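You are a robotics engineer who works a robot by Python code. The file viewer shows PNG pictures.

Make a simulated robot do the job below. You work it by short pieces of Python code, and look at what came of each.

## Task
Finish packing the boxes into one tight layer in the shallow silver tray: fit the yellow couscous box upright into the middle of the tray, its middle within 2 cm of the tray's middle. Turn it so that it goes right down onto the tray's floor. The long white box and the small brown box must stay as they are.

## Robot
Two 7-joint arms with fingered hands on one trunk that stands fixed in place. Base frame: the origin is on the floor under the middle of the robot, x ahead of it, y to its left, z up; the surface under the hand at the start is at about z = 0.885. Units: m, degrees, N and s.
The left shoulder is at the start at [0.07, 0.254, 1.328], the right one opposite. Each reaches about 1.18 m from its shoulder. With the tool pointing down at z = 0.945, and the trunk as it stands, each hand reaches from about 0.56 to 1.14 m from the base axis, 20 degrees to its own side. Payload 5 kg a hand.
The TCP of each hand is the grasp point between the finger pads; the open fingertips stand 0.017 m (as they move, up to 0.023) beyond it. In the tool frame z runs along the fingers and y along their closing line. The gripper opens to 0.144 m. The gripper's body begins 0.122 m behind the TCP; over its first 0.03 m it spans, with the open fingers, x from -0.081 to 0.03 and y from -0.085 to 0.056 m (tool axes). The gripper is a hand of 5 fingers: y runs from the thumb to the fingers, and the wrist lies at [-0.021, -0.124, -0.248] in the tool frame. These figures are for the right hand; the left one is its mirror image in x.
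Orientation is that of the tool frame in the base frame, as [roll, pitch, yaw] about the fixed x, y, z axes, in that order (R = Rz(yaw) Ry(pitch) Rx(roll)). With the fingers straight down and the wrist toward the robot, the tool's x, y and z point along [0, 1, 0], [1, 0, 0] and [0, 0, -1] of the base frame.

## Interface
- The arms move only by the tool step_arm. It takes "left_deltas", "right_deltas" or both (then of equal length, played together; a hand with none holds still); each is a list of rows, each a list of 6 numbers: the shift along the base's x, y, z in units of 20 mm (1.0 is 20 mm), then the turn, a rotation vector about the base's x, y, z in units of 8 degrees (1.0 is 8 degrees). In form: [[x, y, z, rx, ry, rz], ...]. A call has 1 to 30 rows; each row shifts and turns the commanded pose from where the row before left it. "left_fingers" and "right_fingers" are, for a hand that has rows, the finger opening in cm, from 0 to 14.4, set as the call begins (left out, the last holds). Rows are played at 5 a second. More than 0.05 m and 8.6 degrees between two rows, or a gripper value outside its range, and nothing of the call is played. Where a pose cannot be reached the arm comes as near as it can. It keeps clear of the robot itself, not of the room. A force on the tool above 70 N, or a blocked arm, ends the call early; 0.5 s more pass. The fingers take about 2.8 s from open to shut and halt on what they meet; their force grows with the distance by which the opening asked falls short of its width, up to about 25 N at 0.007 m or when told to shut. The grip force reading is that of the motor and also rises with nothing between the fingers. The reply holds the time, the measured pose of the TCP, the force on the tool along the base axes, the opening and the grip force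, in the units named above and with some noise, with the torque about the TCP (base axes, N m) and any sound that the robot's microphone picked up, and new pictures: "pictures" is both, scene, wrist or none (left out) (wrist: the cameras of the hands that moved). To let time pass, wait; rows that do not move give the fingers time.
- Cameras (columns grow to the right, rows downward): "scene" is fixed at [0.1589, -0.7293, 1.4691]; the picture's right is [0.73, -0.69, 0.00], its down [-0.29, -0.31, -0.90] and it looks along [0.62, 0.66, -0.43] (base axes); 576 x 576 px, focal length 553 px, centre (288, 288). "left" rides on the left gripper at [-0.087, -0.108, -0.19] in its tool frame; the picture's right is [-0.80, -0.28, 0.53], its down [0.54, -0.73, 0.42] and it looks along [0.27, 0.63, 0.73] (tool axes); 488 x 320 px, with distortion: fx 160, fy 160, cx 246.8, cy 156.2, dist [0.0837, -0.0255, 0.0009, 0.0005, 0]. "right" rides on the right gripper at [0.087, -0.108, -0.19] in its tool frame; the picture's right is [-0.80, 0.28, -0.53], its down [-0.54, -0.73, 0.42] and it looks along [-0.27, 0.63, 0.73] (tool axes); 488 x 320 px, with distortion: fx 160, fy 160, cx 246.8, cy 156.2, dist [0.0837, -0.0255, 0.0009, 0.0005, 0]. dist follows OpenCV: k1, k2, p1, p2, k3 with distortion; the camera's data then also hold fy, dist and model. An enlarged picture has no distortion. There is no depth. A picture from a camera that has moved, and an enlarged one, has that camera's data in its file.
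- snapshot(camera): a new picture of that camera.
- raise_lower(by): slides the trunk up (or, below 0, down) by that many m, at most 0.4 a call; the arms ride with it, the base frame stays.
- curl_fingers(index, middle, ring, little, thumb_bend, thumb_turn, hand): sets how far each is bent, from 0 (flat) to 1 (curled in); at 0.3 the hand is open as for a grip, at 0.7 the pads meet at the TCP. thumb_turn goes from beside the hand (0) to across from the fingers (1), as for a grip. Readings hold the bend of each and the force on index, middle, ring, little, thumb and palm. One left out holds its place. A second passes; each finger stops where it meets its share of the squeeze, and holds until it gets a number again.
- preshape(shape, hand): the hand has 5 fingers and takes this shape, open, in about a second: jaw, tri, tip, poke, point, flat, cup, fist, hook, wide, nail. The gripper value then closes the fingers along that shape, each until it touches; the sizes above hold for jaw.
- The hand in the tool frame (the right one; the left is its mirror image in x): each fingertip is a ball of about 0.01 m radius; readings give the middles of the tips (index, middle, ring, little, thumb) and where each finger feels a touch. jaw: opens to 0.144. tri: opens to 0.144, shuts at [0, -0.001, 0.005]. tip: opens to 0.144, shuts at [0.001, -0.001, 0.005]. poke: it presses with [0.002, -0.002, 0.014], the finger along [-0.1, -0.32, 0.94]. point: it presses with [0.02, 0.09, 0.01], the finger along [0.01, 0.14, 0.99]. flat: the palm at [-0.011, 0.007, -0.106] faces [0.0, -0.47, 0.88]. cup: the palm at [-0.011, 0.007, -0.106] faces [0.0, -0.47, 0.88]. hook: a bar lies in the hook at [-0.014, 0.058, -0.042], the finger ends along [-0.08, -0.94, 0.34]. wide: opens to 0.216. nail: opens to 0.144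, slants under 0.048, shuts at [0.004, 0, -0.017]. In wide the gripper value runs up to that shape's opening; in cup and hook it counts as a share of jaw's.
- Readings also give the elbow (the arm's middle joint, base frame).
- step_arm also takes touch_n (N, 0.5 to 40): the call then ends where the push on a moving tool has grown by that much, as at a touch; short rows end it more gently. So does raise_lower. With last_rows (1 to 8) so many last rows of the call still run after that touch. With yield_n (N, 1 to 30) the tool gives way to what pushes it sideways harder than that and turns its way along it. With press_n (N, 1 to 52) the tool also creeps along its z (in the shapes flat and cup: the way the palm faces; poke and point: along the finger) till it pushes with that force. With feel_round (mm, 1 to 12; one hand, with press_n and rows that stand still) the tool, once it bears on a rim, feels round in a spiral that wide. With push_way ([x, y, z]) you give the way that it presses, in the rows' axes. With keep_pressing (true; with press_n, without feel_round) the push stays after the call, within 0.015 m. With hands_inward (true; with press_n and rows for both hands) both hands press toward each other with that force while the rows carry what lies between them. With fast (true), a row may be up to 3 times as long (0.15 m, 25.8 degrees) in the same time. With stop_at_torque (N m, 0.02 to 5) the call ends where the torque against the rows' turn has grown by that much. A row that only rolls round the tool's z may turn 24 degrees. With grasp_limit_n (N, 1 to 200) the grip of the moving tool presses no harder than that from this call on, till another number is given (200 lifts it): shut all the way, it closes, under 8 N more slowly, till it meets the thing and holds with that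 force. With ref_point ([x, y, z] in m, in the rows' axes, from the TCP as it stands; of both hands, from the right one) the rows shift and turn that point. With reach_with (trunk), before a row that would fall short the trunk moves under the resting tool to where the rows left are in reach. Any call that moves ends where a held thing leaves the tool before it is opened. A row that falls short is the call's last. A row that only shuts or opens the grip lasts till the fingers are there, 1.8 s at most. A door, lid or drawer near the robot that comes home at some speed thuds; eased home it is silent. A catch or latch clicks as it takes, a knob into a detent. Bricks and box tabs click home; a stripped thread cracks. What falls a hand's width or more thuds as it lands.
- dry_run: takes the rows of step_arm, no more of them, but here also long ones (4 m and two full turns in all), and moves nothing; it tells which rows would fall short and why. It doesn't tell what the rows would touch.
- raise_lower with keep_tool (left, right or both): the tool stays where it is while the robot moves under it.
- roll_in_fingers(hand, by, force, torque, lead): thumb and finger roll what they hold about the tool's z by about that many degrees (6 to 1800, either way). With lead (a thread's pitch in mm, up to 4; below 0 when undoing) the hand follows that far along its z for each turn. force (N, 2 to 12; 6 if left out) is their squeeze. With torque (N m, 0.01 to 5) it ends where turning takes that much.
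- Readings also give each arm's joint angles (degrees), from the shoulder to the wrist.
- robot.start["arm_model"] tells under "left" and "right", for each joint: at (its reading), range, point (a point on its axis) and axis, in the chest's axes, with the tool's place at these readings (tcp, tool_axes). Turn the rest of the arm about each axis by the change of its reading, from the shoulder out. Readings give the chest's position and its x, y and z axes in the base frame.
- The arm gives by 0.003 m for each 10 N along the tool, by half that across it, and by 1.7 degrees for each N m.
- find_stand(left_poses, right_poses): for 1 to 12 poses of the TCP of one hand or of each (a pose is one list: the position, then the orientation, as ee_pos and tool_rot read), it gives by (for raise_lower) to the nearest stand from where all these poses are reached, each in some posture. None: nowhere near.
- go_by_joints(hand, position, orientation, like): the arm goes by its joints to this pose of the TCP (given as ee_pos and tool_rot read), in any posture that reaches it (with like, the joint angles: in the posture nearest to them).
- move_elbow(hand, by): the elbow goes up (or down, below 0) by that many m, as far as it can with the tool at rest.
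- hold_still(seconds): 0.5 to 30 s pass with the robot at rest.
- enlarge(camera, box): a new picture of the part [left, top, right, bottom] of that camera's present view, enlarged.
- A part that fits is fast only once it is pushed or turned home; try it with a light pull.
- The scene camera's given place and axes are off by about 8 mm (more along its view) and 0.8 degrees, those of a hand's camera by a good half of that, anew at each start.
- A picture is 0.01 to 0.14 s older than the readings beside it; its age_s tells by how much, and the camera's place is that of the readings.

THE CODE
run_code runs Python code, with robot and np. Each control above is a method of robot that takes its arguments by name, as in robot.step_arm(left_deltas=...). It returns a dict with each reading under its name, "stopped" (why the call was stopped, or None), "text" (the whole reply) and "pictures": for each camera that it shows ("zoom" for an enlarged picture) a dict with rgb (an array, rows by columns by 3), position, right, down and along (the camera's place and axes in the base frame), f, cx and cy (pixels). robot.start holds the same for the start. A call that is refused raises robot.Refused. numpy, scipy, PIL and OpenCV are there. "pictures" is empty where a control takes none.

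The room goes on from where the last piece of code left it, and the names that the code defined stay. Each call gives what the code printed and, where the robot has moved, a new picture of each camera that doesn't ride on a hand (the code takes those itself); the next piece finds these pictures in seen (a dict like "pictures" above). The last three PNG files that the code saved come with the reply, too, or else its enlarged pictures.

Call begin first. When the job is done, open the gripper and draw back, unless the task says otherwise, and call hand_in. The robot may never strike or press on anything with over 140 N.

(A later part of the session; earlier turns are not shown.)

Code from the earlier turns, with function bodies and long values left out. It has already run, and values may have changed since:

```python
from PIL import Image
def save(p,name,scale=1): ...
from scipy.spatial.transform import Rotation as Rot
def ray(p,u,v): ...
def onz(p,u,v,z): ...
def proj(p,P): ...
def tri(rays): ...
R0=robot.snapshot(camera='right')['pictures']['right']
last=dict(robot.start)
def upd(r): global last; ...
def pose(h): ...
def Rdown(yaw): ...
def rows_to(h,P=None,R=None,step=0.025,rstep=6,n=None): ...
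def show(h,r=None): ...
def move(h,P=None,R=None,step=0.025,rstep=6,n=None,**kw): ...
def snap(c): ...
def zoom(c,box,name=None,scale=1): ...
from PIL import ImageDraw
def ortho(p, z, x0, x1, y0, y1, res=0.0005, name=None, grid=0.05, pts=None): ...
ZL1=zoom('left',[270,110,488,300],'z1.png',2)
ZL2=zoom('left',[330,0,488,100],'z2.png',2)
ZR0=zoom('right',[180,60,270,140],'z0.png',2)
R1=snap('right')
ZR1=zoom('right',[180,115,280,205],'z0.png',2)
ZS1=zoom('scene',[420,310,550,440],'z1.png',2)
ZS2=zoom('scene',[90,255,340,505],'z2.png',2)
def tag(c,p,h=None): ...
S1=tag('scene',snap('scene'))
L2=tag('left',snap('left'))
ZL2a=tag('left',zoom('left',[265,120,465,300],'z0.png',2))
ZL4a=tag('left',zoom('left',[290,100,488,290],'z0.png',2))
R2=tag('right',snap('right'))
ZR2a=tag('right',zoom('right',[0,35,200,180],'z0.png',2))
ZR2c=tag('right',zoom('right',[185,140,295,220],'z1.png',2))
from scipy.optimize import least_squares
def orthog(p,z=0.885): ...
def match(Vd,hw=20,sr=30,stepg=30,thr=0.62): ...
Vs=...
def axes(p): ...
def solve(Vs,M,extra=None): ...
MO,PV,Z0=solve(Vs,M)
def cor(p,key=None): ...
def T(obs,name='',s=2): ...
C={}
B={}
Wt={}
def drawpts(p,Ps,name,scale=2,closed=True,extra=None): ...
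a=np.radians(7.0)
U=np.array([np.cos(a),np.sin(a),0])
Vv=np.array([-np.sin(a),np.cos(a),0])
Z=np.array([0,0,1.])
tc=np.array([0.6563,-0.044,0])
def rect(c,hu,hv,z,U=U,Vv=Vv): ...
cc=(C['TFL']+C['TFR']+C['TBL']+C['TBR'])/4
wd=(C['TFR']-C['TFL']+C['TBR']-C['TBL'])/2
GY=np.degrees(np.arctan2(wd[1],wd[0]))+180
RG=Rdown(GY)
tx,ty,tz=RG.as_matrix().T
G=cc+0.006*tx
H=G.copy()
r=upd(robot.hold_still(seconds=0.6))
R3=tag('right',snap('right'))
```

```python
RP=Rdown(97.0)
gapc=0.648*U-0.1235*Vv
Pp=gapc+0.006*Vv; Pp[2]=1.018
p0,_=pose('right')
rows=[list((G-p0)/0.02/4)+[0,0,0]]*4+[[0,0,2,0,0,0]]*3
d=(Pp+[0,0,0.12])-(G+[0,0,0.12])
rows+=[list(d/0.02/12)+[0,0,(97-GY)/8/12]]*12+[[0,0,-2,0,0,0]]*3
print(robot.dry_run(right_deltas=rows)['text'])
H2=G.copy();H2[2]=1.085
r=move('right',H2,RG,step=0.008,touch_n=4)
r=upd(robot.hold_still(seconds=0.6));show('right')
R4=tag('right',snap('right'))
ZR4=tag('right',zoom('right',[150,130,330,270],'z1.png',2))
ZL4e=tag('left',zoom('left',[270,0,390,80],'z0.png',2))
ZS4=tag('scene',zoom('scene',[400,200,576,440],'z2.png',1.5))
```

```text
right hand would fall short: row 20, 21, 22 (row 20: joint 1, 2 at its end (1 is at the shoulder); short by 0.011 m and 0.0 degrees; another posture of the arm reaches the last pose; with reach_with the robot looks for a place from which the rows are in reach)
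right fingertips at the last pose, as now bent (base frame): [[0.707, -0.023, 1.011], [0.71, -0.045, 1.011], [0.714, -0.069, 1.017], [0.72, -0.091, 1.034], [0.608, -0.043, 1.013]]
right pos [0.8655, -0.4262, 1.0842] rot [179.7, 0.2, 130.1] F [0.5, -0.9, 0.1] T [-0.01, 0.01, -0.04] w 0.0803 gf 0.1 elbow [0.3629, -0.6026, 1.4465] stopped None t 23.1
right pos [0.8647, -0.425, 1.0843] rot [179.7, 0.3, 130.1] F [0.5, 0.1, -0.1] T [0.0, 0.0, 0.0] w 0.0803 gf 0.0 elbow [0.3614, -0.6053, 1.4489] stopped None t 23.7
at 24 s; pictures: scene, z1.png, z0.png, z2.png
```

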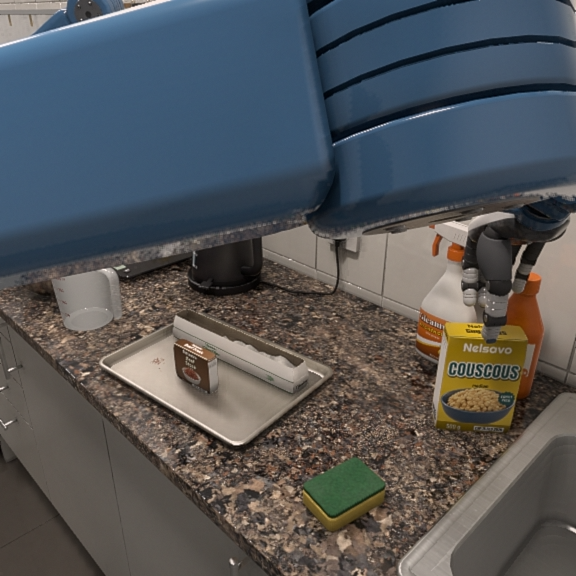

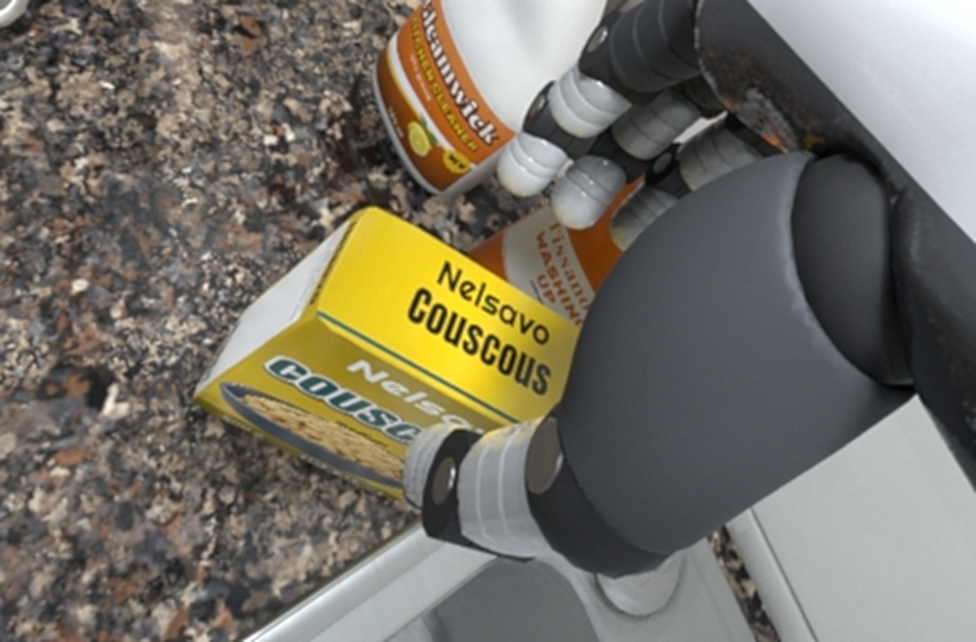

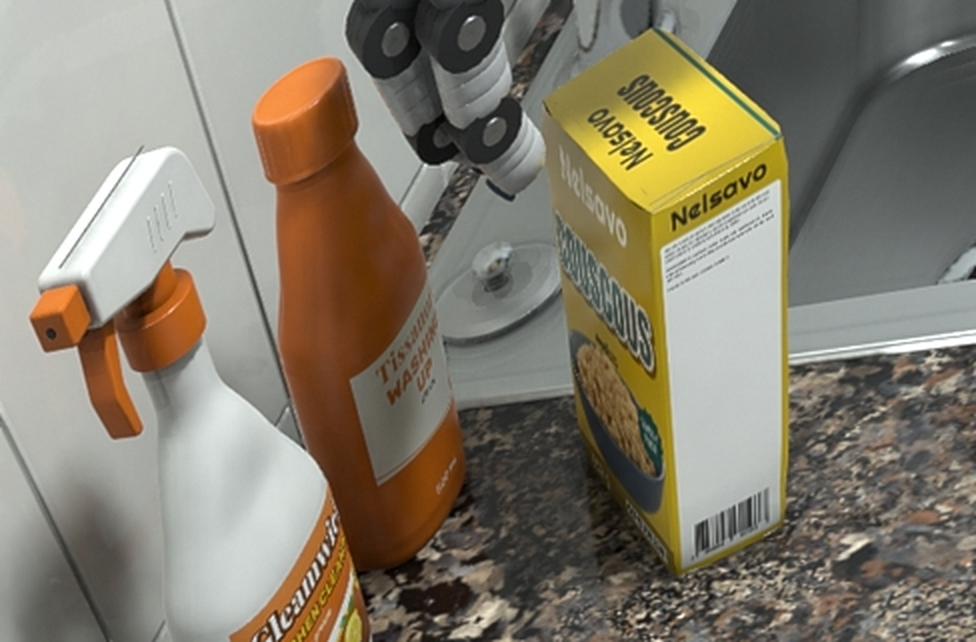

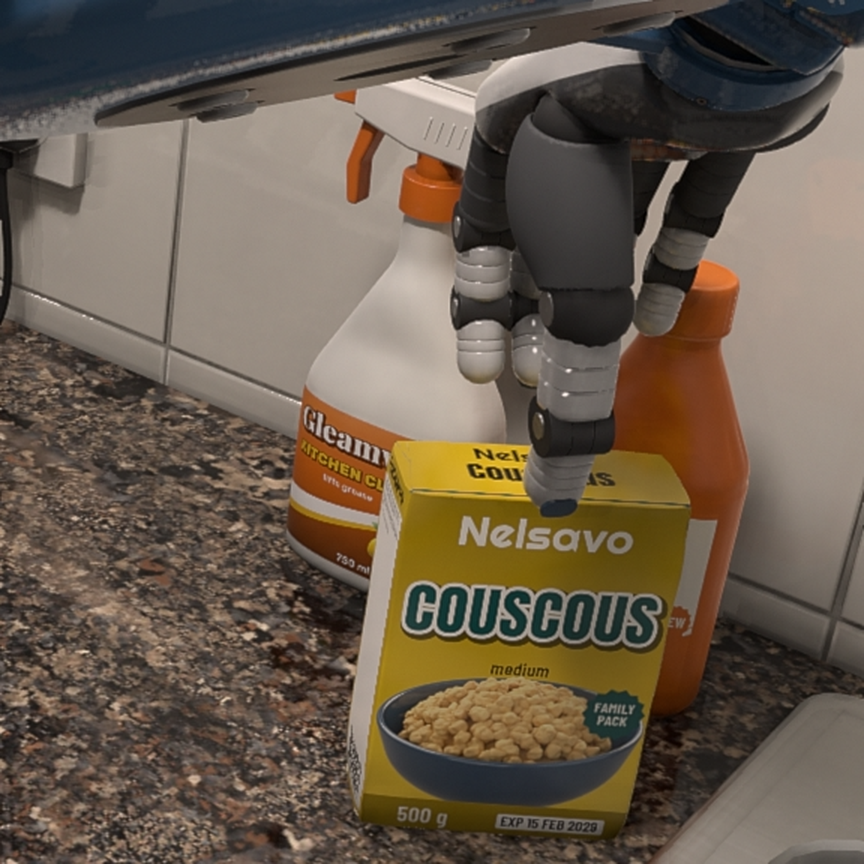

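```python
o1=ray(cor(ZL4e),392/2,38/2);o2=ray(cor(ZS4),675/1.5,220/1.5)
Pk,e=tri([o1,o2]);p,R=pose('right');print('little PIP',Pk,e,'tool',R.inv().apply(Pk-p))
o1=ray(cor(ZL4e),470/2,30/2);o2=ray(cor(ZS4),460/1.5,227/1.5)
Pk2,e=tri([o1,o2]);print('index PIP',Pk2,e,'tool',R.inv().apply(Pk2-p))
print('dist to cap axis',np.linalg.norm((Pk-[0.9962,-0.4268,0])[:2]))
r=move('right',[0.85,-0.42,1.17],RG,step=0.015)
r=upd(robot.move_elbow(hand='right',by=-0.2));show('right');print(last['right_joint angles'])
```

```text
little PIP [ 0.9587 -0.4249  1.1226] [np.float64(0.014372866439450835), np.float64(0.01437286643945099)] tool [-0.0606  0.0722 -0.0377]
index PIP [ 0.8963 -0.3669  1.1334] [np.float64(2.8463021679152663e-05), np.float64(2.8463021679064988e-05)] tool [ 0.0238  0.0618 -0.0489]
dist to cap axis 0.0375659948173072
right pos [0.8484, -0.4204, 1.1699] rot [-179.9, -0.2, 129.5] F [0.2, -0.2, 0.5] T [0.0, 0.0, -0.02] w 0.0803 gf 0.1 elbow [0.3376, -0.6045, 1.4839] stopped None t 25.3
right pos [0.8501, -0.4216, 1.169] rot [-179.8, -0.2, 129.4] F [-0.9, 0.2, 0.6] T [-0.03, 0.06, 0.0] w 0.0803 gf 0.0 elbow [0.3384, -0.6232, 1.4359] stopped None t 26.4
[-64.5, 124.5, 62.1, 78.1, 120.8, -52.6, -26.5]
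at 26 s; pictures: scene
```

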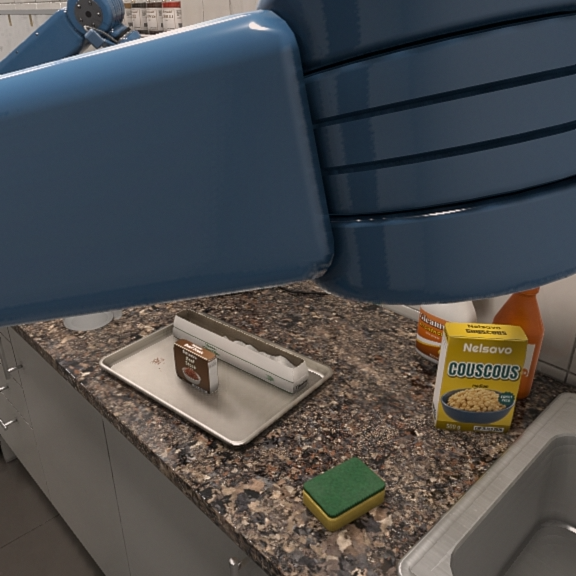

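```python
AM=robot.start['arm_model']
def fk(h,q):
    m=AM[h];pts=np.array(m['point']+[m['tcp']],float);ax=np.array(m['axis'],float);Rt=np.array(m['tool_axes']).T
    for i in range(7):
        Ri=Rot.from_rotvec(ax[i]/np.linalg.norm(ax[i])*np.radians(q[i]-m['at'][i]))
        pts[i+1:]=Ri.apply(pts[i+1:]-pts[i])+pts[i]; 
        if i<6: ax[i+1:]=Ri.apply(ax[i+1:])
        Rt=Ri.as_matrix()@Rt
    A=np.array(last['chest axes']).T;c=np.array(last['chest position'])
    return pts@A.T+c,Rot.from_matrix(A@Rt)
pts,Rt=fk('right',last['right_joint angles']);print(pts[-1],pts[3],Rt.as_euler('xyz',degrees=True))
def ik(h,P,R,q0,w=0.0003):
    lo,hi=np.array(AM[h]['range']).T
    def f(q):
        pts,Rt=fk(h,q);return np.concatenate([pts[-1]-P,0.3*(Rt*R.inv()).as_rotvec(),w*np.radians(q-q0)])
    s=least_squares(f,np.clip(q0,lo+1,hi-1),bounds=(lo,hi));return s.x,np.linalg.norm(s.fun[:6])
qn=np.array([55,40,-45,90,60,-80,0.])
for P,R in ((G,RG),(G+[0,0,0.13],RG),(Pp+[0,0,0.13],RP),(Pp,RP),([0.72,-0.35,1.25],Rdown(115))):
    q,e=ik('right',np.array(P),R,qn);print(q.round(0),round(e,5),fk('right',q)[0][3])
Pf=np.array([0.74,-0.35,1.24]);Rf=Rdown(115)
qa,e=ik('right',Pf,Rf,np.array(last['right_joint angles']));qb,e2=ik('right',Pf,Rf,qn);print(qa,e,qb,e2)
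for s in np.linspace(0,1,9):
    pts,Rt=fk('right',qa+(qb-qa)*s);print(round(s,2),'tcp',pts[-1],'wrist',pts[5],'elbow',pts[3],Rt.as_euler('xyz',degrees=True).round(0))
```

```text
[ 0.8425 -0.418   1.1742] [ 0.3403 -0.6196  1.4383] [-179.9585   -0.0064  129.4823]
[ 54.  45. -35.  73.  75. -75. -29.] 0.0 [ 0.3661 -0.5716  1.1525]
[ 65.  45. -34.  73.  76. -85. -25.] 0.0 [ 0.3936 -0.5703  1.2073]
[  60.   22.  -46.  121.   38. -114.   55.] 0.0 [ 0.4653 -0.4039  1.1243]
[  46.   24.  -49.  121.   26. -104.   52.] 0.0 [ 0.4022 -0.4187  1.0405]
[ 64.  55. -31. 106.  74. -93.  13.] 0.0 [ 0.3415 -0.6222  1.2295]
[-50.2759 117.58    59.1403 103.6831  99.5322 -54.8511  14.2115] 7.172648145266659e-07 [ 64.0784  52.9807 -32.2488 103.7011  72.4243 -92.1293  11.5344] 1.559698798989801e-07
0.0 tcp [ 0.74 -0.35  1.24] wrist [ 0.6363 -0.4219  1.4882] elbow [ 0.2697 -0.6523  1.4698] [-180.   -0.  115.]
0.12 tcp [ 0.7122 -0.4727  1.2664] wrist [ 0.5914 -0.5141  1.5139] elbow [ 0.1963 -0.6839  1.4606] [179.   3. 105.]
0.25 tcp [ 0.6737 -0.5621  1.2668] wrist [ 0.5465 -0.5891  1.513 ] elbow [ 0.139  -0.7061  1.423 ] [179.   3.  98.]
0.38 tcp [ 0.6434 -0.6108  1.2439] wrist [ 0.5158 -0.6393  1.4897] elbow [ 0.1079 -0.7179  1.3661] [179.  -0.  93.]
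0.5 tcp [ 0.634  -0.6172  1.2104] wrist [ 0.5093 -0.659   1.4558] elbow [ 0.1084 -0.7188  1.3024] [180.  -4.  92.]
0.62 tcp [ 0.648  -0.585   1.1831] wrist [ 0.5288 -0.6452  1.4274] elbow [ 0.1405 -0.7084  1.2455] [-180.   -7.   94.]
0.75 tcp [ 0.6786 -0.5225  1.1759] wrist [ 0.5668 -0.5983  1.4194] elbow [ 0.1988 -0.687   1.2083] [-180.   -8.   99.]
0.88 tcp [ 0.7133 -0.4403  1.1954] wrist [ 0.6084 -0.5218  1.4401] elbow [ 0.2732 -0.6553  1.1999] [-180.   -6.  107.]
1.0 tcp [ 0.74 -0.35  1.24] wrist [ 0.6363 -0.4219  1.4882] elbow [ 0.3506 -0.6142  1.225 ] [-180.    0.  115.]
at 26 s; pictures: none, as the robot has not moved
```

```python
def ikm(h,P,R,q0):
    lo,hi=np.array(AM[h]['range']).T;mid=(lo+hi)/2;half=(hi-lo)/2
    def f(q):
        pts,Rt=fk(h,q);return np.concatenate([pts[-1]-P,0.3*(Rt*R.inv()).as_rotvec(),0.002*((q-mid)/half)**4])
    s=least_squares(f,np.clip(q0,lo+1,hi-1),bounds=(lo,hi));return s.x,np.linalg.norm(s.fun[:6])
q0=np.array(last['right_joint angles'])
for dz in (0,-0.1,-0.2,-0.3):
    print('trunk',dz)
    for P,R in ((G,RG),(G+[0,0,0.13],RG),(Pp+[0,0,0.13],RP),(Pp,RP)):
        q,e=ikm('right',np.array(P)-[0,0,dz],R,q0);print('  ',q.round(0),round(e,4),fk('right',q)[0][3]+[0,0,dz])
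    q,e=ikm('left',pose('left')[0]-[0,0,dz],pose('left')[1],np.array(last['left_joint angles']));print('  left',q.round(0),round(e,4),fk('left',q)[0][3]+[0,0,dz])
```

```text
trunk 0
   [-66. 133.  38.  73. 148. -34. -48.] 0.0001 [ 0.39   -0.577   1.4394]
   [-59. 131.  45.  73. 138. -45. -38.] 0.0 [ 0.3618 -0.5891  1.4751]
   [-61. 147.  67. 121.  69. -67.  88.] 0.0001 [ 0.4367 -0.4791  1.5137]
   [-66. 147.  55. 124.  53. -57.  98.] 0.0266 [ 0.452  -0.4821  1.4754]
  left [ 97.  49. -80. 101.  86. -69.  19.] 0.0 [0.4022 0.5853 1.3705]
trunk -0.1
   [-60. 131.  43.  74. 139. -43. -39.] 0.0 [ 0.3665 -0.5887  1.3664]
   [-55. 131.  50.  70. 135. -55. -34.] 0.0 [ 0.3533 -0.5847  1.3995]
   [-52. 147.  69. 118.  82. -68.  80.] 0.0 [ 0.4018 -0.4792  1.4705]
   [-65. 147.  67. 122.  65. -67.  90.] 0.0001 [ 0.4471 -0.4792  1.3916]
  left [107.  46. -82.  95.  94. -73.  17.] 0.0 [0.4032 0.5702 1.3321]
trunk -0.2
   [-56. 131.  48.  71. 136. -52. -35.] 0.0 [ 0.3546 -0.587   1.2927]
   [-53. 134.  57.  62. 133. -66. -32.] 0.0 [ 0.3575 -0.5693  1.3205]
   [-47. 147.  75. 111.  91. -73.  72.] 0.0 [ 0.379  -0.4778  1.4   ]
   [-54. 147.  68. 119.  78. -67.  83.] 0.0 [ 0.4114 -0.4789  1.3571]
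  left [116.  42. -84.  86. 100. -78.  14.] 0.0 [0.4023 0.5451 1.2907]
trunk -0.3
   [-53. 133.  55.  65. 133. -62. -33.] 0.0 [ 0.3548 -0.5753  1.2143]
   [-53. 139.  66.  50. 130. -77. -32.] 0.0 [ 0.3763 -0.5364  1.2419]
   [-51. 147.  90. 103.  93. -86.  65.] 0.0063 [ 0.3932 -0.4767  1.284 ]
   [-48. 147.  73. 114.  89. -71.  74.] 0.0 [ 0.3843 -0.4789  1.293 ]
  left [124.  37. -85.  74. 106. -84.   9.] 0.0 [0.3997 0.5074 1.2483]
at 26 s; pictures: none, as the robot has not moved
```

```python
Pf=np.array([0.66,-0.48,1.25]);Rf=Rdown(105)
r=move('right',[0.80,-0.42,1.25],Rdown(125))
r=upd(robot.raise_lower(by=-0.15,keep_tool='both'));show('right');show('left');print(last['chest position'],last['right_joint angles'])
print(robot.dry_run(right_deltas=rows_to('right',Pf,Rf))['text'])
r=move('right',Pf,Rf);print(last['right_joint angles'])
qa=np.array(last['right_joint angles']);qb,e2=ik('right',Pf,Rf,qn);print(qa,qb,e2)
for s in np.linspace(0,1,9):
    pts,Rt=fk('right',qa+(qb-qa)*s);print(round(s,2),'tcp',pts[-1],'wrist',pts[5],'elbow',pts[3],Rt.as_euler('xyz',degrees=True).round(0))
```

```text
right pos [0.8008, -0.4168, 1.2494] rot [179.8, 0.3, 125.3] F [0.8, 1.2, 0.0] T [-0.08, 0.01, 0.03] w 0.0803 gf 0.0 elbow [0.2882, -0.6364, 1.4911] stopped None t 27.6
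right pos [0.8011, -0.4181, 1.2502] rot [179.9, 0.0, 125.2] F [0.0, 0.2, 0.8] T [-0.01, 0.04, -0.02] w 0.0803 gf 0.0 elbow [0.2934, -0.6066, 1.394] stopped None t 30.6
left pos [0.7711, 0.1848, 1.2299] rot [-179.8, 0.2, 55.2] F [0.0, 0.0, 0.6] T [0.01, -0.01, -0.04] w 0.1437 gf 0.1 elbow [0.4598, 0.5115, 1.1885] stopped None t 30.6
[0.0073, -0.0009, 1.1783] [-42.3, 128.0, 56.0, 75.6, 126.4, -66.7, -18.6]
every row is in reach
right fingertips at the last pose, as now bent (base frame): [[0.706, -0.459, 1.244], [0.712, -0.481, 1.244], [0.719, -0.504, 1.25], [0.727, -0.524, 1.267], [0.61, -0.493, 1.246]]
right pos [0.6604, -0.4799, 1.2499] rot [179.7, 0.0, 105.0] F [-0.1, 0.3, -0.1] T [0.02, 0.0, 0.02] w 0.0803 gf 0.1 elbow [0.1601, -0.6807, 1.3507] stopped None t 32.4
[-20.2, 111.3, 45.4, 100.2, 107.7, -71.5, 11.2]
[-20.2 111.3  45.4 100.2 107.7 -71.5  11.2] [  77.3189   61.2776  -26.8115   98.8387   79.3019 -106.5367   12.5143] 2.0771457962783648e-07
0.0 tcp [ 0.6535 -0.4758  1.2531] wrist [ 0.5365 -0.5278  1.5004] elbow [ 0.1587 -0.6785  1.3507] [180.   0. 105.]
0.12 tcp [ 0.6195 -0.5496  1.2554] wrist [ 0.4936 -0.5924  1.5   ] elbow [ 0.1166 -0.6981  1.3141] [178.  -0.  99.]
0.25 tcp [ 0.5919 -0.6     1.2421] wrist [ 0.4621 -0.6424  1.4848] elbow [ 0.0936 -0.7117  1.2674] [178.  -3.  94.]
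0.38 tcp [ 0.5775 -0.626   1.2204] wrist [ 0.4474 -0.6746  1.4617] elbow [ 0.0919 -0.7187  1.2178] [178.  -5.  92.]
0.5 tcp [ 0.5787 -0.6286  1.1993] wrist [ 0.451  -0.6868  1.4398] elbow [ 0.1112 -0.7191  1.1728] [179.  -8.  92.]
0.62 tcp [ 0.5934 -0.6108  1.1872] wrist [ 0.4702 -0.6779  1.4277] elbow [ 0.1483 -0.7127  1.1396] [179.  -9.  94.]
0.75 tcp [ 0.6164 -0.5769  1.1903] wrist [ 0.4984 -0.6482  1.4322] elbow [ 0.1983 -0.6997  1.1237] [180.  -8.  97.]
0.88 tcp [ 0.6408 -0.5316  1.2114] wrist [ 0.5266 -0.599   1.4562] elbow [ 0.2543 -0.6801  1.1289] [180.  -5. 101.]
1.0 tcp [ 0.66 -0.48  1.25] wrist [ 0.5454 -0.5328  1.4982] elbow [ 0.3088 -0.6545  1.1561] [180.   0. 105.]
at 32 s; pictures: scene
```

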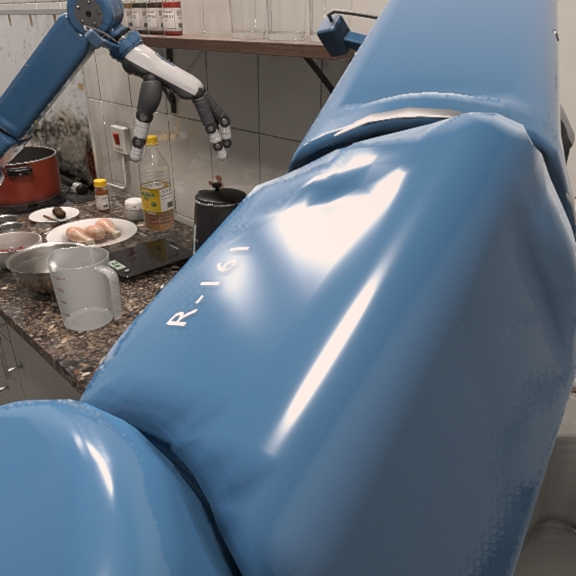

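```python
Pf2=np.array([0.68,-0.48,1.24])
qb,e2=ik('right',Pf2,Rf,qn);print(qb)
try:
    r=upd(robot.go_by_joints(hand='right',position=list(Pf2),orientation=[180,0,105],like=[float(x) for x in qb]))
    show('right');print(last['right_joint angles'],last['chest position']);show('left')
except robot.Refused as e: print('refused',e)
```

```text
[  76.9012   59.9859  -27.6292   96.9864   77.5627 -105.2682   11.2524]
right pos [0.6799, -0.4794, 1.2409] rot [-180.0, -0.1, 105.2] F [0.8, 0.2, 0.3] T [-0.01, -0.01, -0.02] w 0.0803 gf 0.0 elbow [0.3026, -0.6641, 1.1678] stopped None t 42.0
[74.2, 62.3, -27.5, 100.0, 78.9, -102.9, 12.4] [0.0068, -0.001, 1.1996]
left pos [0.7711, 0.1847, 1.2293] rot [-179.8, 0.2, 55.2] F [0.0, -0.3, -0.4] T [0.02, 0.0, 0.0] w 0.1437 gf 0.1 elbow [0.4613, 0.5117, 1.19] stopped None t 42.0
at 42 s; pictures: scene
```

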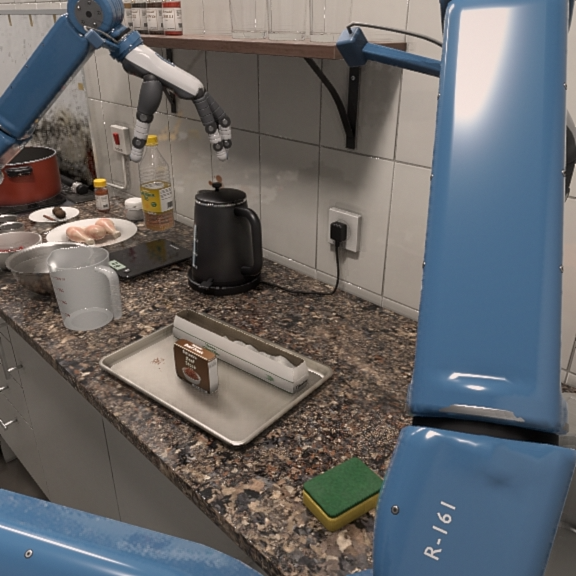

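```python
Hh=G.copy();Hh[2]=1.19
print(robot.dry_run(right_deltas=rows_to('right',Hh,RG))['text'])
r=move('right',Hh,RG,step=0.018)
r=upd(robot.raise_lower(by=0.2,keep_tool='both'));show('right');show('left');print(last['chest position'],last['right_joint angles'],last['left_joint angles'])
p0,_=pose('right')
rows=[list((G-p0)/0.02/4)+[0,0,0]]*4+[[0,0,2,0,0,0]]*3
d=(Pp+[0,0,0.12])-(G+[0,0,0.12])
rows+=[list(d/0.02/12)+[0,0,(97-GY)/8/12]]*12+[[0,0,-2,0,0,0]]*3
print(robot.dry_run(right_deltas=rows)['text'])
```

```text
every row is in reach
right fingertips at the last pose, as now bent (base frame): [[0.897, -0.389, 1.183], [0.912, -0.407, 1.183], [0.928, -0.425, 1.189], [0.944, -0.44, 1.206], [0.825, -0.46, 1.185]]
right pos [0.8649, -0.4284, 1.1899] rot [-179.8, 0.0, 129.8] F [-0.2, 0.2, -0.4] T [-0.03, 0.0, -0.02] w 0.0803 gf 0.1 elbow [0.4359, -0.5469, 1.1741] stopped None t 45.0
right pos [0.8649, -0.4286, 1.1897] rot [-179.8, 0.0, 129.8] F [-0.8, 0.0, 0.3] T [-0.01, 0.0, 0.01] w 0.0803 gf 0.2 elbow [0.382, -0.5792, 1.2649] stopped None t 48.7
left pos [0.7711, 0.1848, 1.2294] rot [-179.8, 0.2, 55.2] F [0.8, -0.6, -0.1] T [0.0, -0.04, 0.01] w 0.1437 gf 0.1 elbow [0.4116, 0.55, 1.2733] stopped None t 48.7
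[0.0081, -0.0019, 1.3909] [63.0, 46.5, -34.7, 75.4, 76.4, -82.9, -24.3] [67.1, 42.5, -46.6, 104.3, 68.1, -84.2, 15.1]
every row is in reach
right fingertips at the last pose, as now bent (base frame): [[0.706, -0.023, 1.012], [0.709, -0.046, 1.012], [0.713, -0.069, 1.018], [0.719, -0.091, 1.035], [0.607, -0.043, 1.014]]
at 49 s; pictures: scene
```

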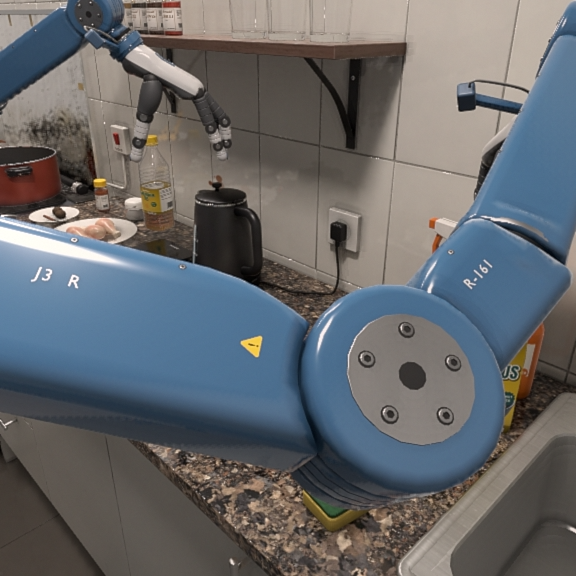

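```python
H2=G.copy();H2[2]=1.09
r=move('right',H2,RG,step=0.012)
H2[2]=1.045
r=move('right',H2,RG,step=0.005,touch_n=3)
r=upd(robot.hold_still(seconds=0.6));show('right');print(last['right_finger forces'])
ZR5=tag('right',zoom('right',[150,130,330,270],'z1.png',2))
ZL5=tag('left',zoom('left',[270,0,390,80],'z0.png',2))
```

```text
right pos [0.8654, -0.4273, 1.0903] rot [-179.9, 0.0, 129.8] F [0.1, 0.0, 0.1] T [0.02, 0.02, 0.0] w 0.0803 gf 0.0 elbow [0.3608, -0.576, 1.2199] stopped None t 50.8
right pos [0.863, -0.4248, 1.0452] rot [179.6, -0.1, 129.8] F [-0.1, 0.2, -1.1] T [0.01, 0.02, 0.0] w 0.0803 gf 0.0 elbow [0.3515, -0.5765, 1.1976] stopped None t 53.2
right pos [0.863, -0.4248, 1.0454] rot [179.6, -0.1, 129.8] F [-1.0, -0.3, 0.2] T [-0.03, -0.01, 0.01] w 0.0803 gf 0.1 elbow [0.3515, -0.5765, 1.1976] stopped None t 53.8
[0.1, 0.0, 0.0, 0.0, 0.1, 0.0]
at 54 s; pictures: scene, z1.png, z0.png
```

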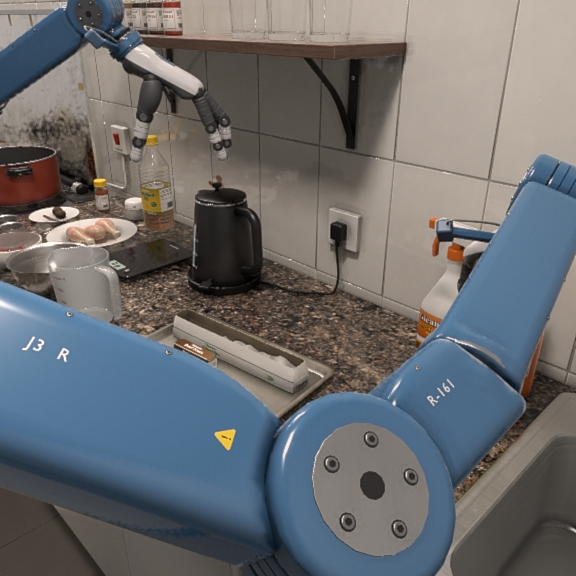

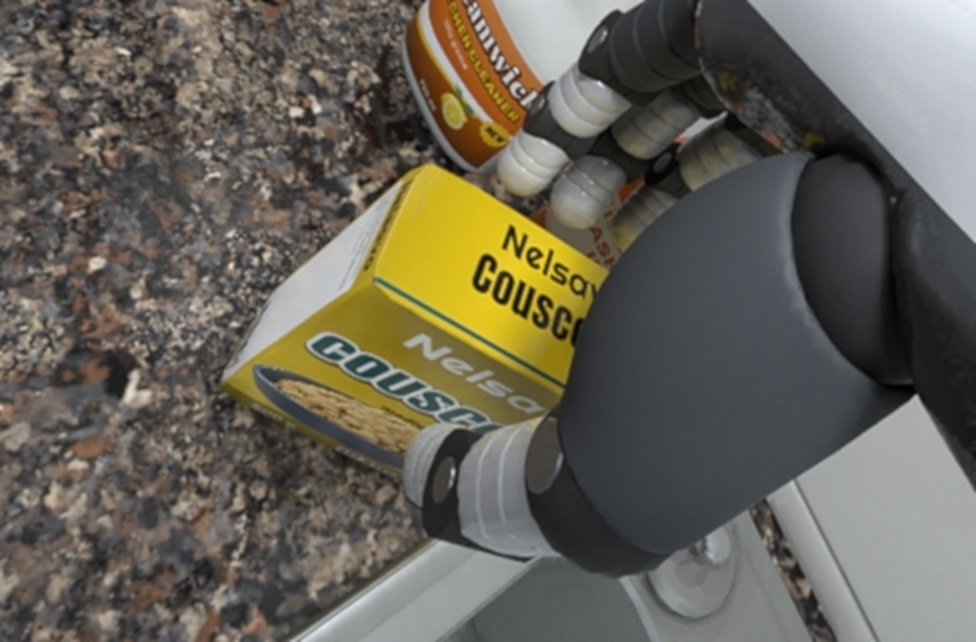

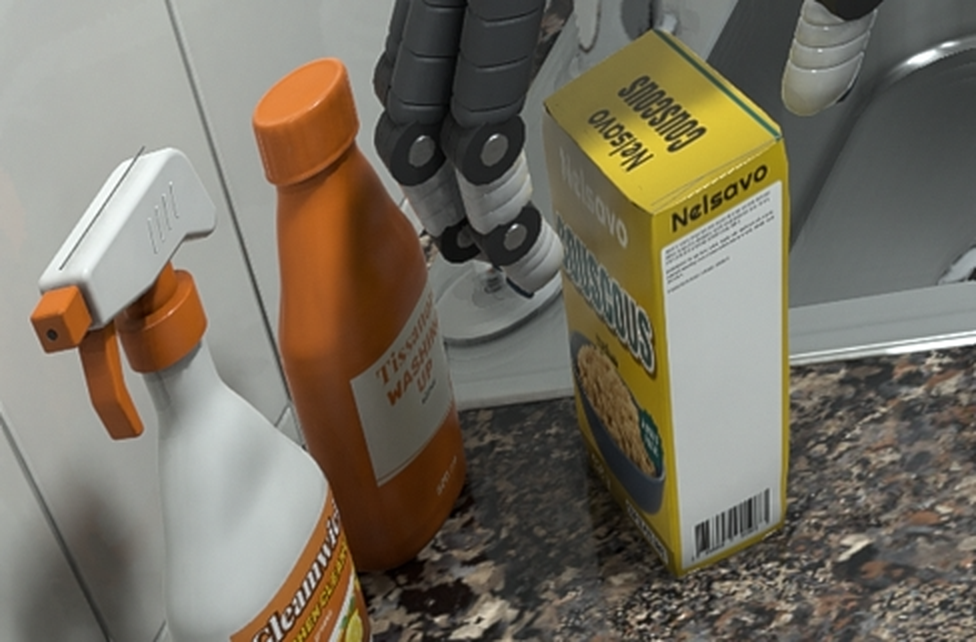

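```python
p,R=pose('right')
for n,q in (('TFL',(372,281)),('TBL',(423,164))):
    P=onz(cor(ZR5),q[0]/2,q[1]/2,1.053);print(n,P,C[n],R.inv().apply(P-p))
r=upd(robot.step_arm(right_deltas=[[0]*6]*3,right_fingers=7.0))
G2=G.copy();G2[2]=1.018
r=move('right',G2,RG,step=0.004,touch_n=3)
r=upd(robot.hold_still(seconds=0.6));show('right');print(last['right_finger forces'],last['right_fingertips'])
ZR6=tag('right',zoom('right',[150,130,330,270],'z1.png',2))
ZL6=tag('left',zoom('left',[270,0,390,80],'z0.png',2))
```

```text
TFL [ 0.8171 -0.403   1.053 ] [ 0.8173 -0.4029  1.0529] [ 0.0462 -0.0213 -0.0077]
TBL [ 0.8471 -0.3763  1.053 ] [ 0.8486 -0.3765  1.053 ] [ 0.0474  0.0189 -0.0074]
right pos [0.8648, -0.4277, 1.018] rot [-180.0, 0.4, 129.7] F [-0.3, -1.3, -0.1] T [0.03, 0.0, -0.01] w 0.0699 gf 0.0 elbow [0.3501, -0.57, 1.1928] stopped None t 56.8
right pos [0.8627, -0.4271, 1.0181] rot [-180.0, 0.4, 129.7] F [0.6, 0.5, 0.7] T [0.0, 0.01, 0.02] w 0.0699 gf 0.1 elbow [0.3483, -0.572, 1.1896] stopped None t 57.4
[0.0, 0.0, 0.1, 0.0, 0.1, 0.0] [[0.0084, 0.0453, 0.006], [-0.0158, 0.0453, 0.0053], [-0.0393, 0.0456, -0.0004], [-0.0608, 0.0494, -0.0168], [0.0009, -0.0456, 0.0048]]
at 57 s; pictures: scene, z1.png, z0.png
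```

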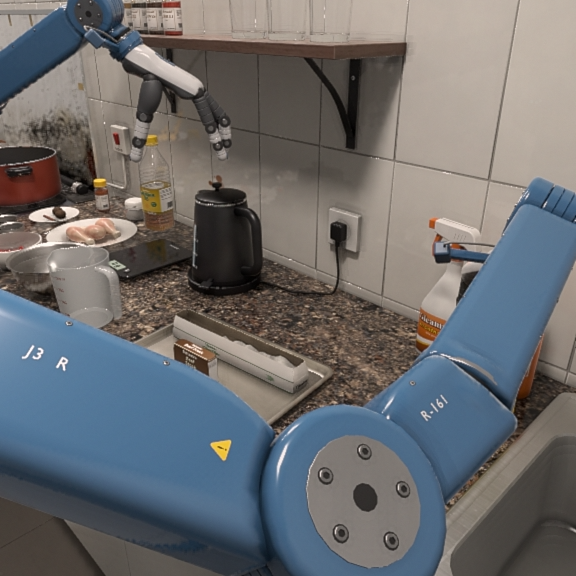

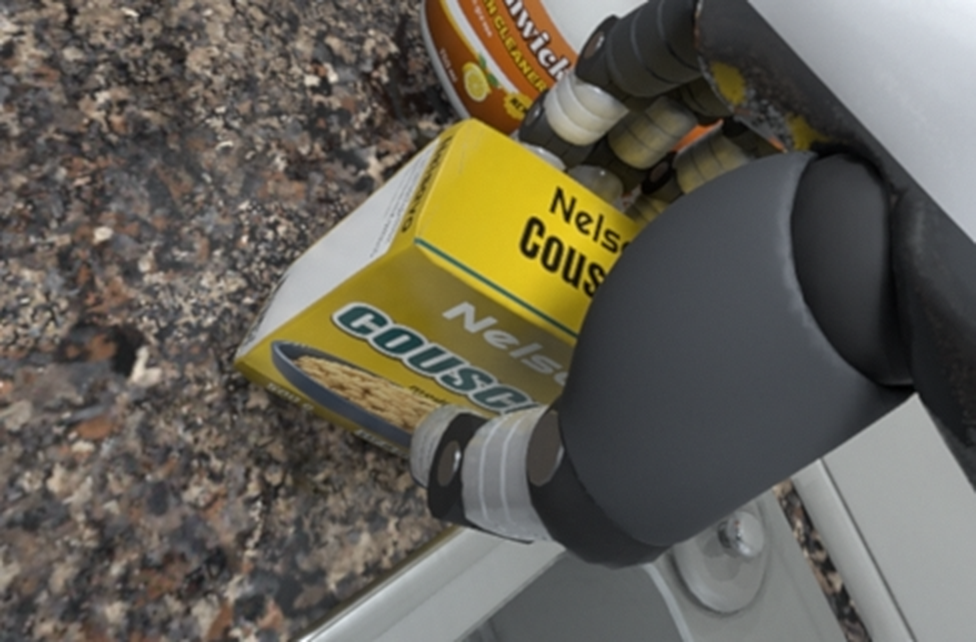

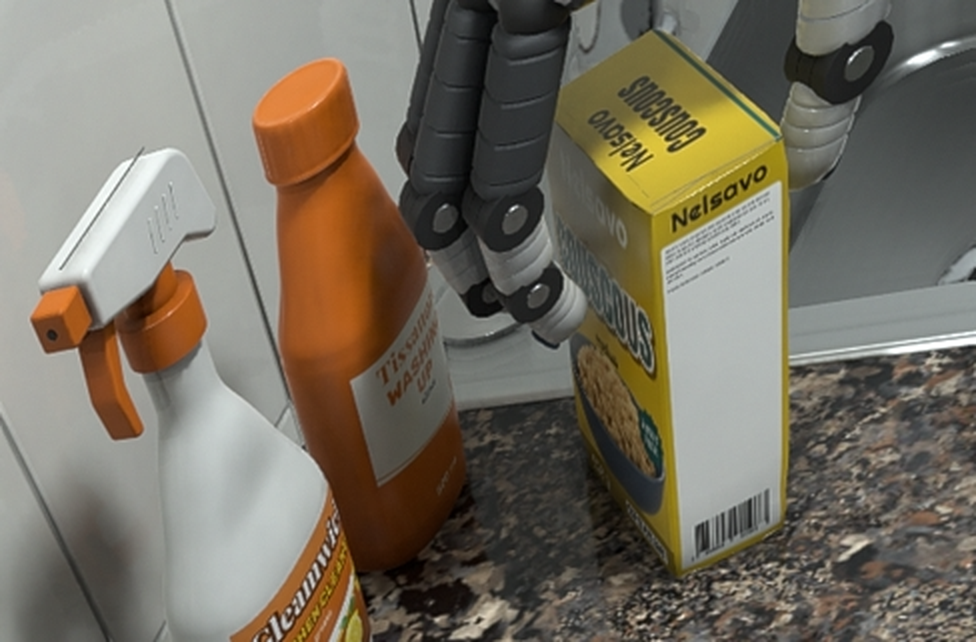

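```python
r=upd(robot.step_arm(right_deltas=[[0]*6]*3,right_fingers=5.2,grasp_limit_n=18));show('right');print(last['right_finger forces'])
r=upd(robot.step_arm(right_deltas=[[0]*6]*8,right_fingers=0,grasp_limit_n=18))
print('\n'.join(l for l in r['text'].split('\n') if not l.startswith('left')))
ZR7=tag('right',zoom('right',[150,130,330,270],'z1.png',2))
ZL7=tag('left',zoom('left',[270,0,390,80],'z0.png',2))
```

```text
right pos [0.8627, -0.4271, 1.018] rot [-180.0, 0.4, 129.7] F [0.4, -0.2, 0.3] T [-0.02, 0.03, 0.01] w 0.0506 gf 0.1 elbow [0.3483, -0.572, 1.1896] stopped None t 58.9
[0.1, 0.0, 0.1, 0.0, 0.0, 0.0]
clock: 61.3
right_ee_pos: [0.8627, -0.4272, 1.0178]
right_tool_rot: [-179.8, 0.3, 130.0]
right_force: [0.2, -1.8, 0.0]
right_mean force: [0.21, -0.34, 0.19]
right_ft_torque: [-0.09, 0.03, 0.08]
right_width: 0.0434
right_finger_force: 18.2
right_shape: jaw
right_bend: [0.58, 0.58, 0.59, 0.61, 0.58, 1.0]
right_finger forces: [8.3, 4.8, 2.1, 0.6, 16.3, 0.0]
right_fingertips: [[0.0083, 0.0323, 0.005], [-0.0164, 0.0307, 0.005], [-0.0388, 0.0305, -0.0002], [-0.0602, 0.0302, -0.0172], [0.0005, -0.0322, 0.0044]]
right_touch: [[0.0085, 0.0242, 0.005], [-0.0154, 0.024, 0.005], [-0.0391, 0.0231, -0.0005], [-0.0601, 0.0224, -0.0166], [0.0001, -0.024, 0.0045]]
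right_joint angles: [49.7, 45.4, -34.5, 74.0, 74.0, -70.5, -30.3]
right_elbow: [0.3512, -0.5724, 1.194]
right joints allow a turn about the tool's z of: [190.0, -60.0]
trunk travel left (down, up): [-0.49, 0.45]
chest position: [0.0082, -0.0021, 1.3908]
chest axes: [[1.0, 0.0, -0.0064], [0.0, 1.0, 0.0009], [0.0064, -0.0009, 1.0]]
at 61 s; pictures: scene, z1.png, z0.png
```

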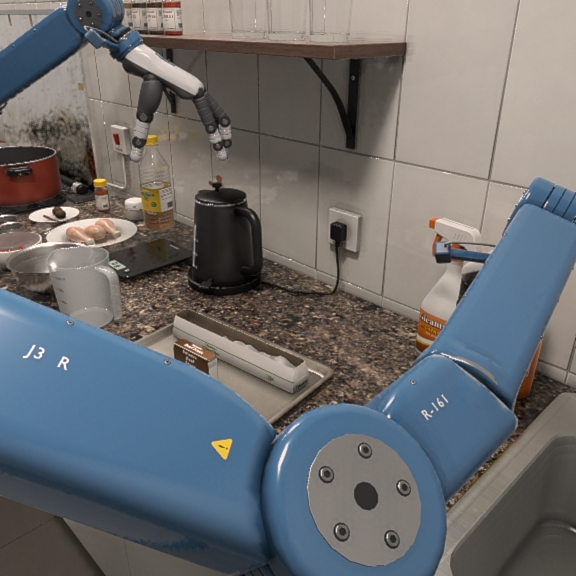

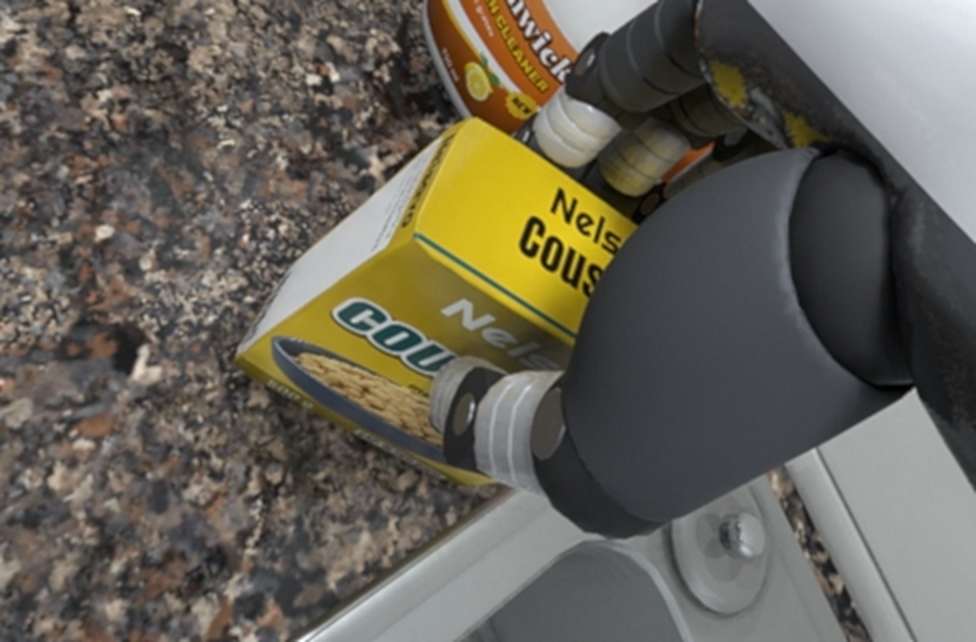

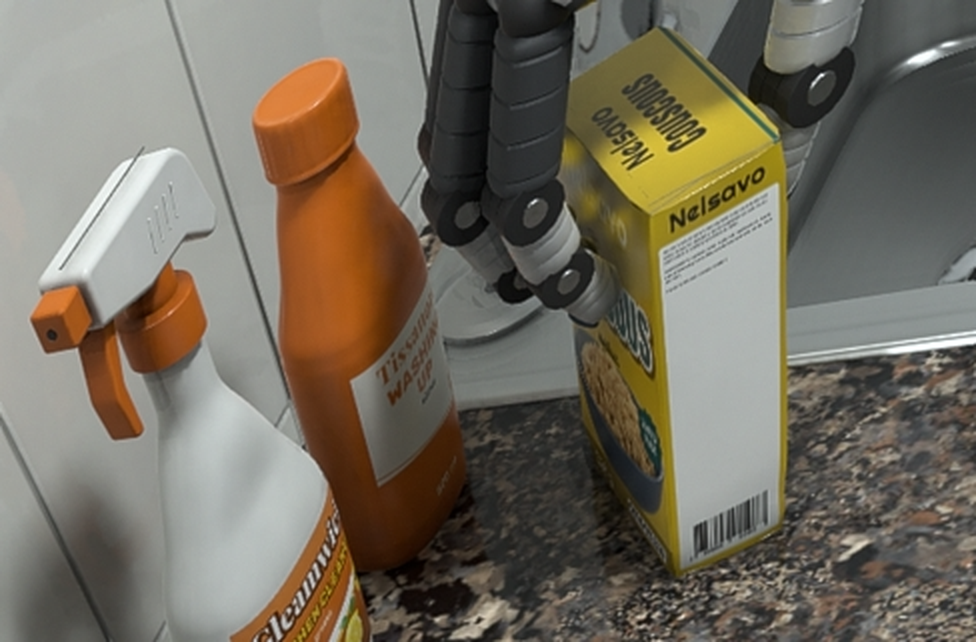

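```python
pg,Rg=pose('right')
r=upd(robot.step_arm(right_deltas=[[0,0,0.2,0,0,0]]*8+[[0]*6]*3))
show('right');print(last['right_mean force'],last['right_finger forces'],last.get('right_touch'))
ZR8=tag('right',zoom('right',[150,130,330,270],'z1.png',2))
ZL8=tag('left',zoom('left',[270,0,390,80],'z0.png',2))
```

```text
right pos [0.8638, -0.4285, 1.0494] rot [-179.9, 0.2, 129.9] F [-0.1, 0.0, -6.2] T [0.04, 0.02, 0.0] w 0.0413 gf 17.7 elbow [0.3556, -0.5742, 1.2043] stopped None t 63.6
[-0.29, -0.07, -5.27] [7.8, 4.1, 2.5, 1.1, 15.6, 0.1] [[0.0088, 0.0241, 0.0055], [-0.0155, 0.0231, 0.0058], [-0.0388, 0.0229, 0.0003], [-0.0605, 0.0223, -0.0176], [0.0004, -0.0242, 0.0041]]
at 64 s; pictures: scene, z1.png, z0.png
```

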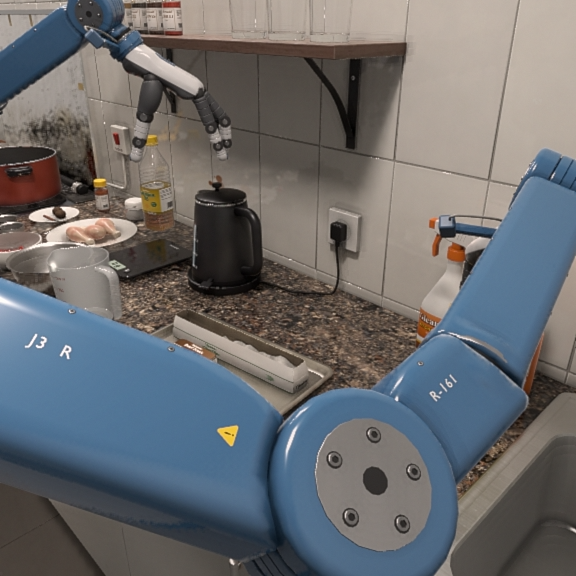

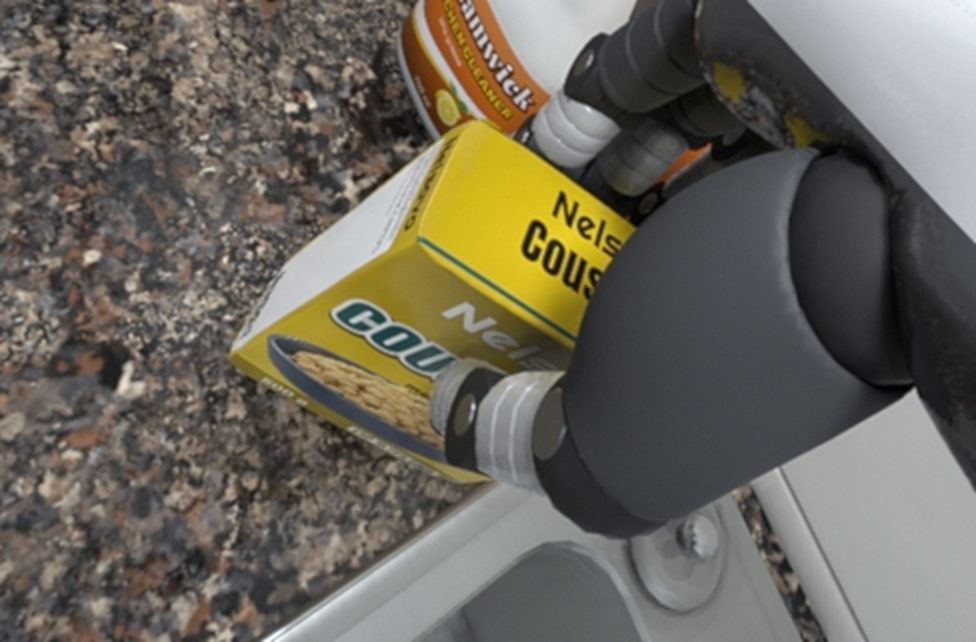

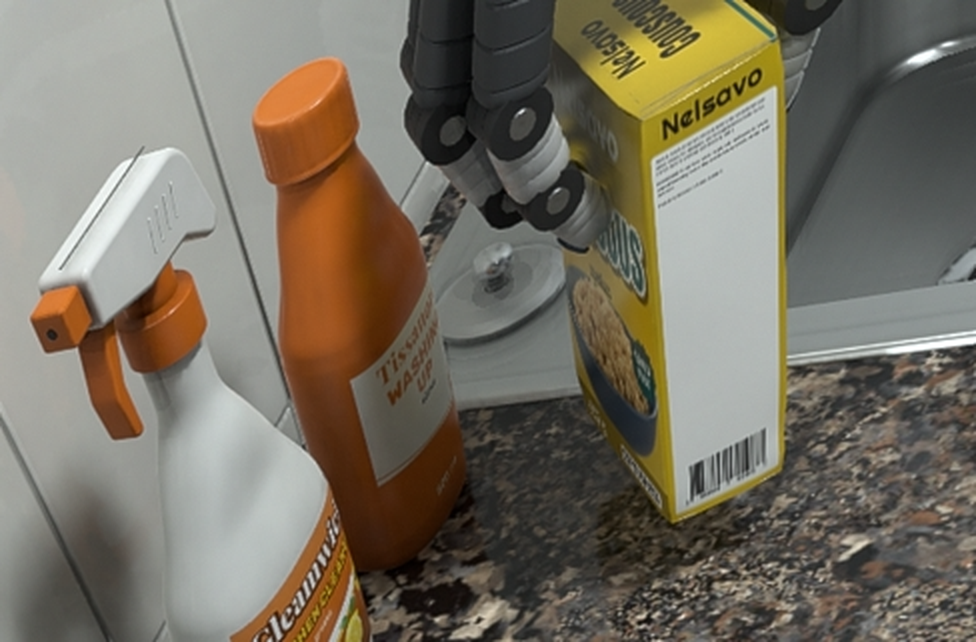

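```python
r=move('right',[0.835,-0.42,1.14],RG,step=0.01)
Ph=Pp.copy();Ph[2]=1.14
print(robot.dry_run(right_deltas=rows_to('right',Ph,RP,step=0.015))['text'])
r=move('right',Ph,RP,step=0.015)
r=upd(robot.hold_still(seconds=0.8));show('right');print(last['right_mean force'],last['right_finger forces'],last['right_joint angles'])
L9=tag('left',snap('left'));save(L9,'left.png',2)
ZR9=tag('right',zoom('right',[150,130,330,270],'z1.png',2))
S9=tag('scene',snap('scene'))
```

```text
right pos [0.8335, -0.4189, 1.1411] rot [-179.9, -0.2, 129.9] F [-0.8, -0.2, -6.1] T [0.02, 0.02, 0.0] w 0.0414 gf 17.8 elbow [0.3499, -0.5971, 1.2358] stopped None t 66.0
every row is in reach
right fingertips at the last pose, as now bent (base frame): [[0.688, -0.024, 1.135], [0.691, -0.048, 1.135], [0.694, -0.071, 1.141], [0.695, -0.094, 1.158], [0.627, -0.041, 1.136]]
right pos [0.6576, -0.0362, 1.1408] rot [179.9, 0.3, 97.1] F [0.4, -0.5, -6.5] T [0.07, -0.01, -0.01] w 0.0405 gf 17.6 elbow [0.4395, -0.4259, 1.1612] stopped None t 72.7
right pos [0.659, -0.0361, 1.141] rot [179.9, 0.3, 97.1] F [0.1, 0.7, -6.6] T [0.05, 0.01, 0.01] w 0.0405 gf 18.4 elbow [0.4415, -0.4271, 1.1661] stopped None t 73.5
[-0.31, 0.25, -5.46] [7.5, 3.9, 2.6, 1.2, 14.9, 0.1] [55.2, 25.3, -51.2, 122.9, 34.2, -107.7, 57.0]
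at 73 s; pictures: scene, left.png, z1.png
```

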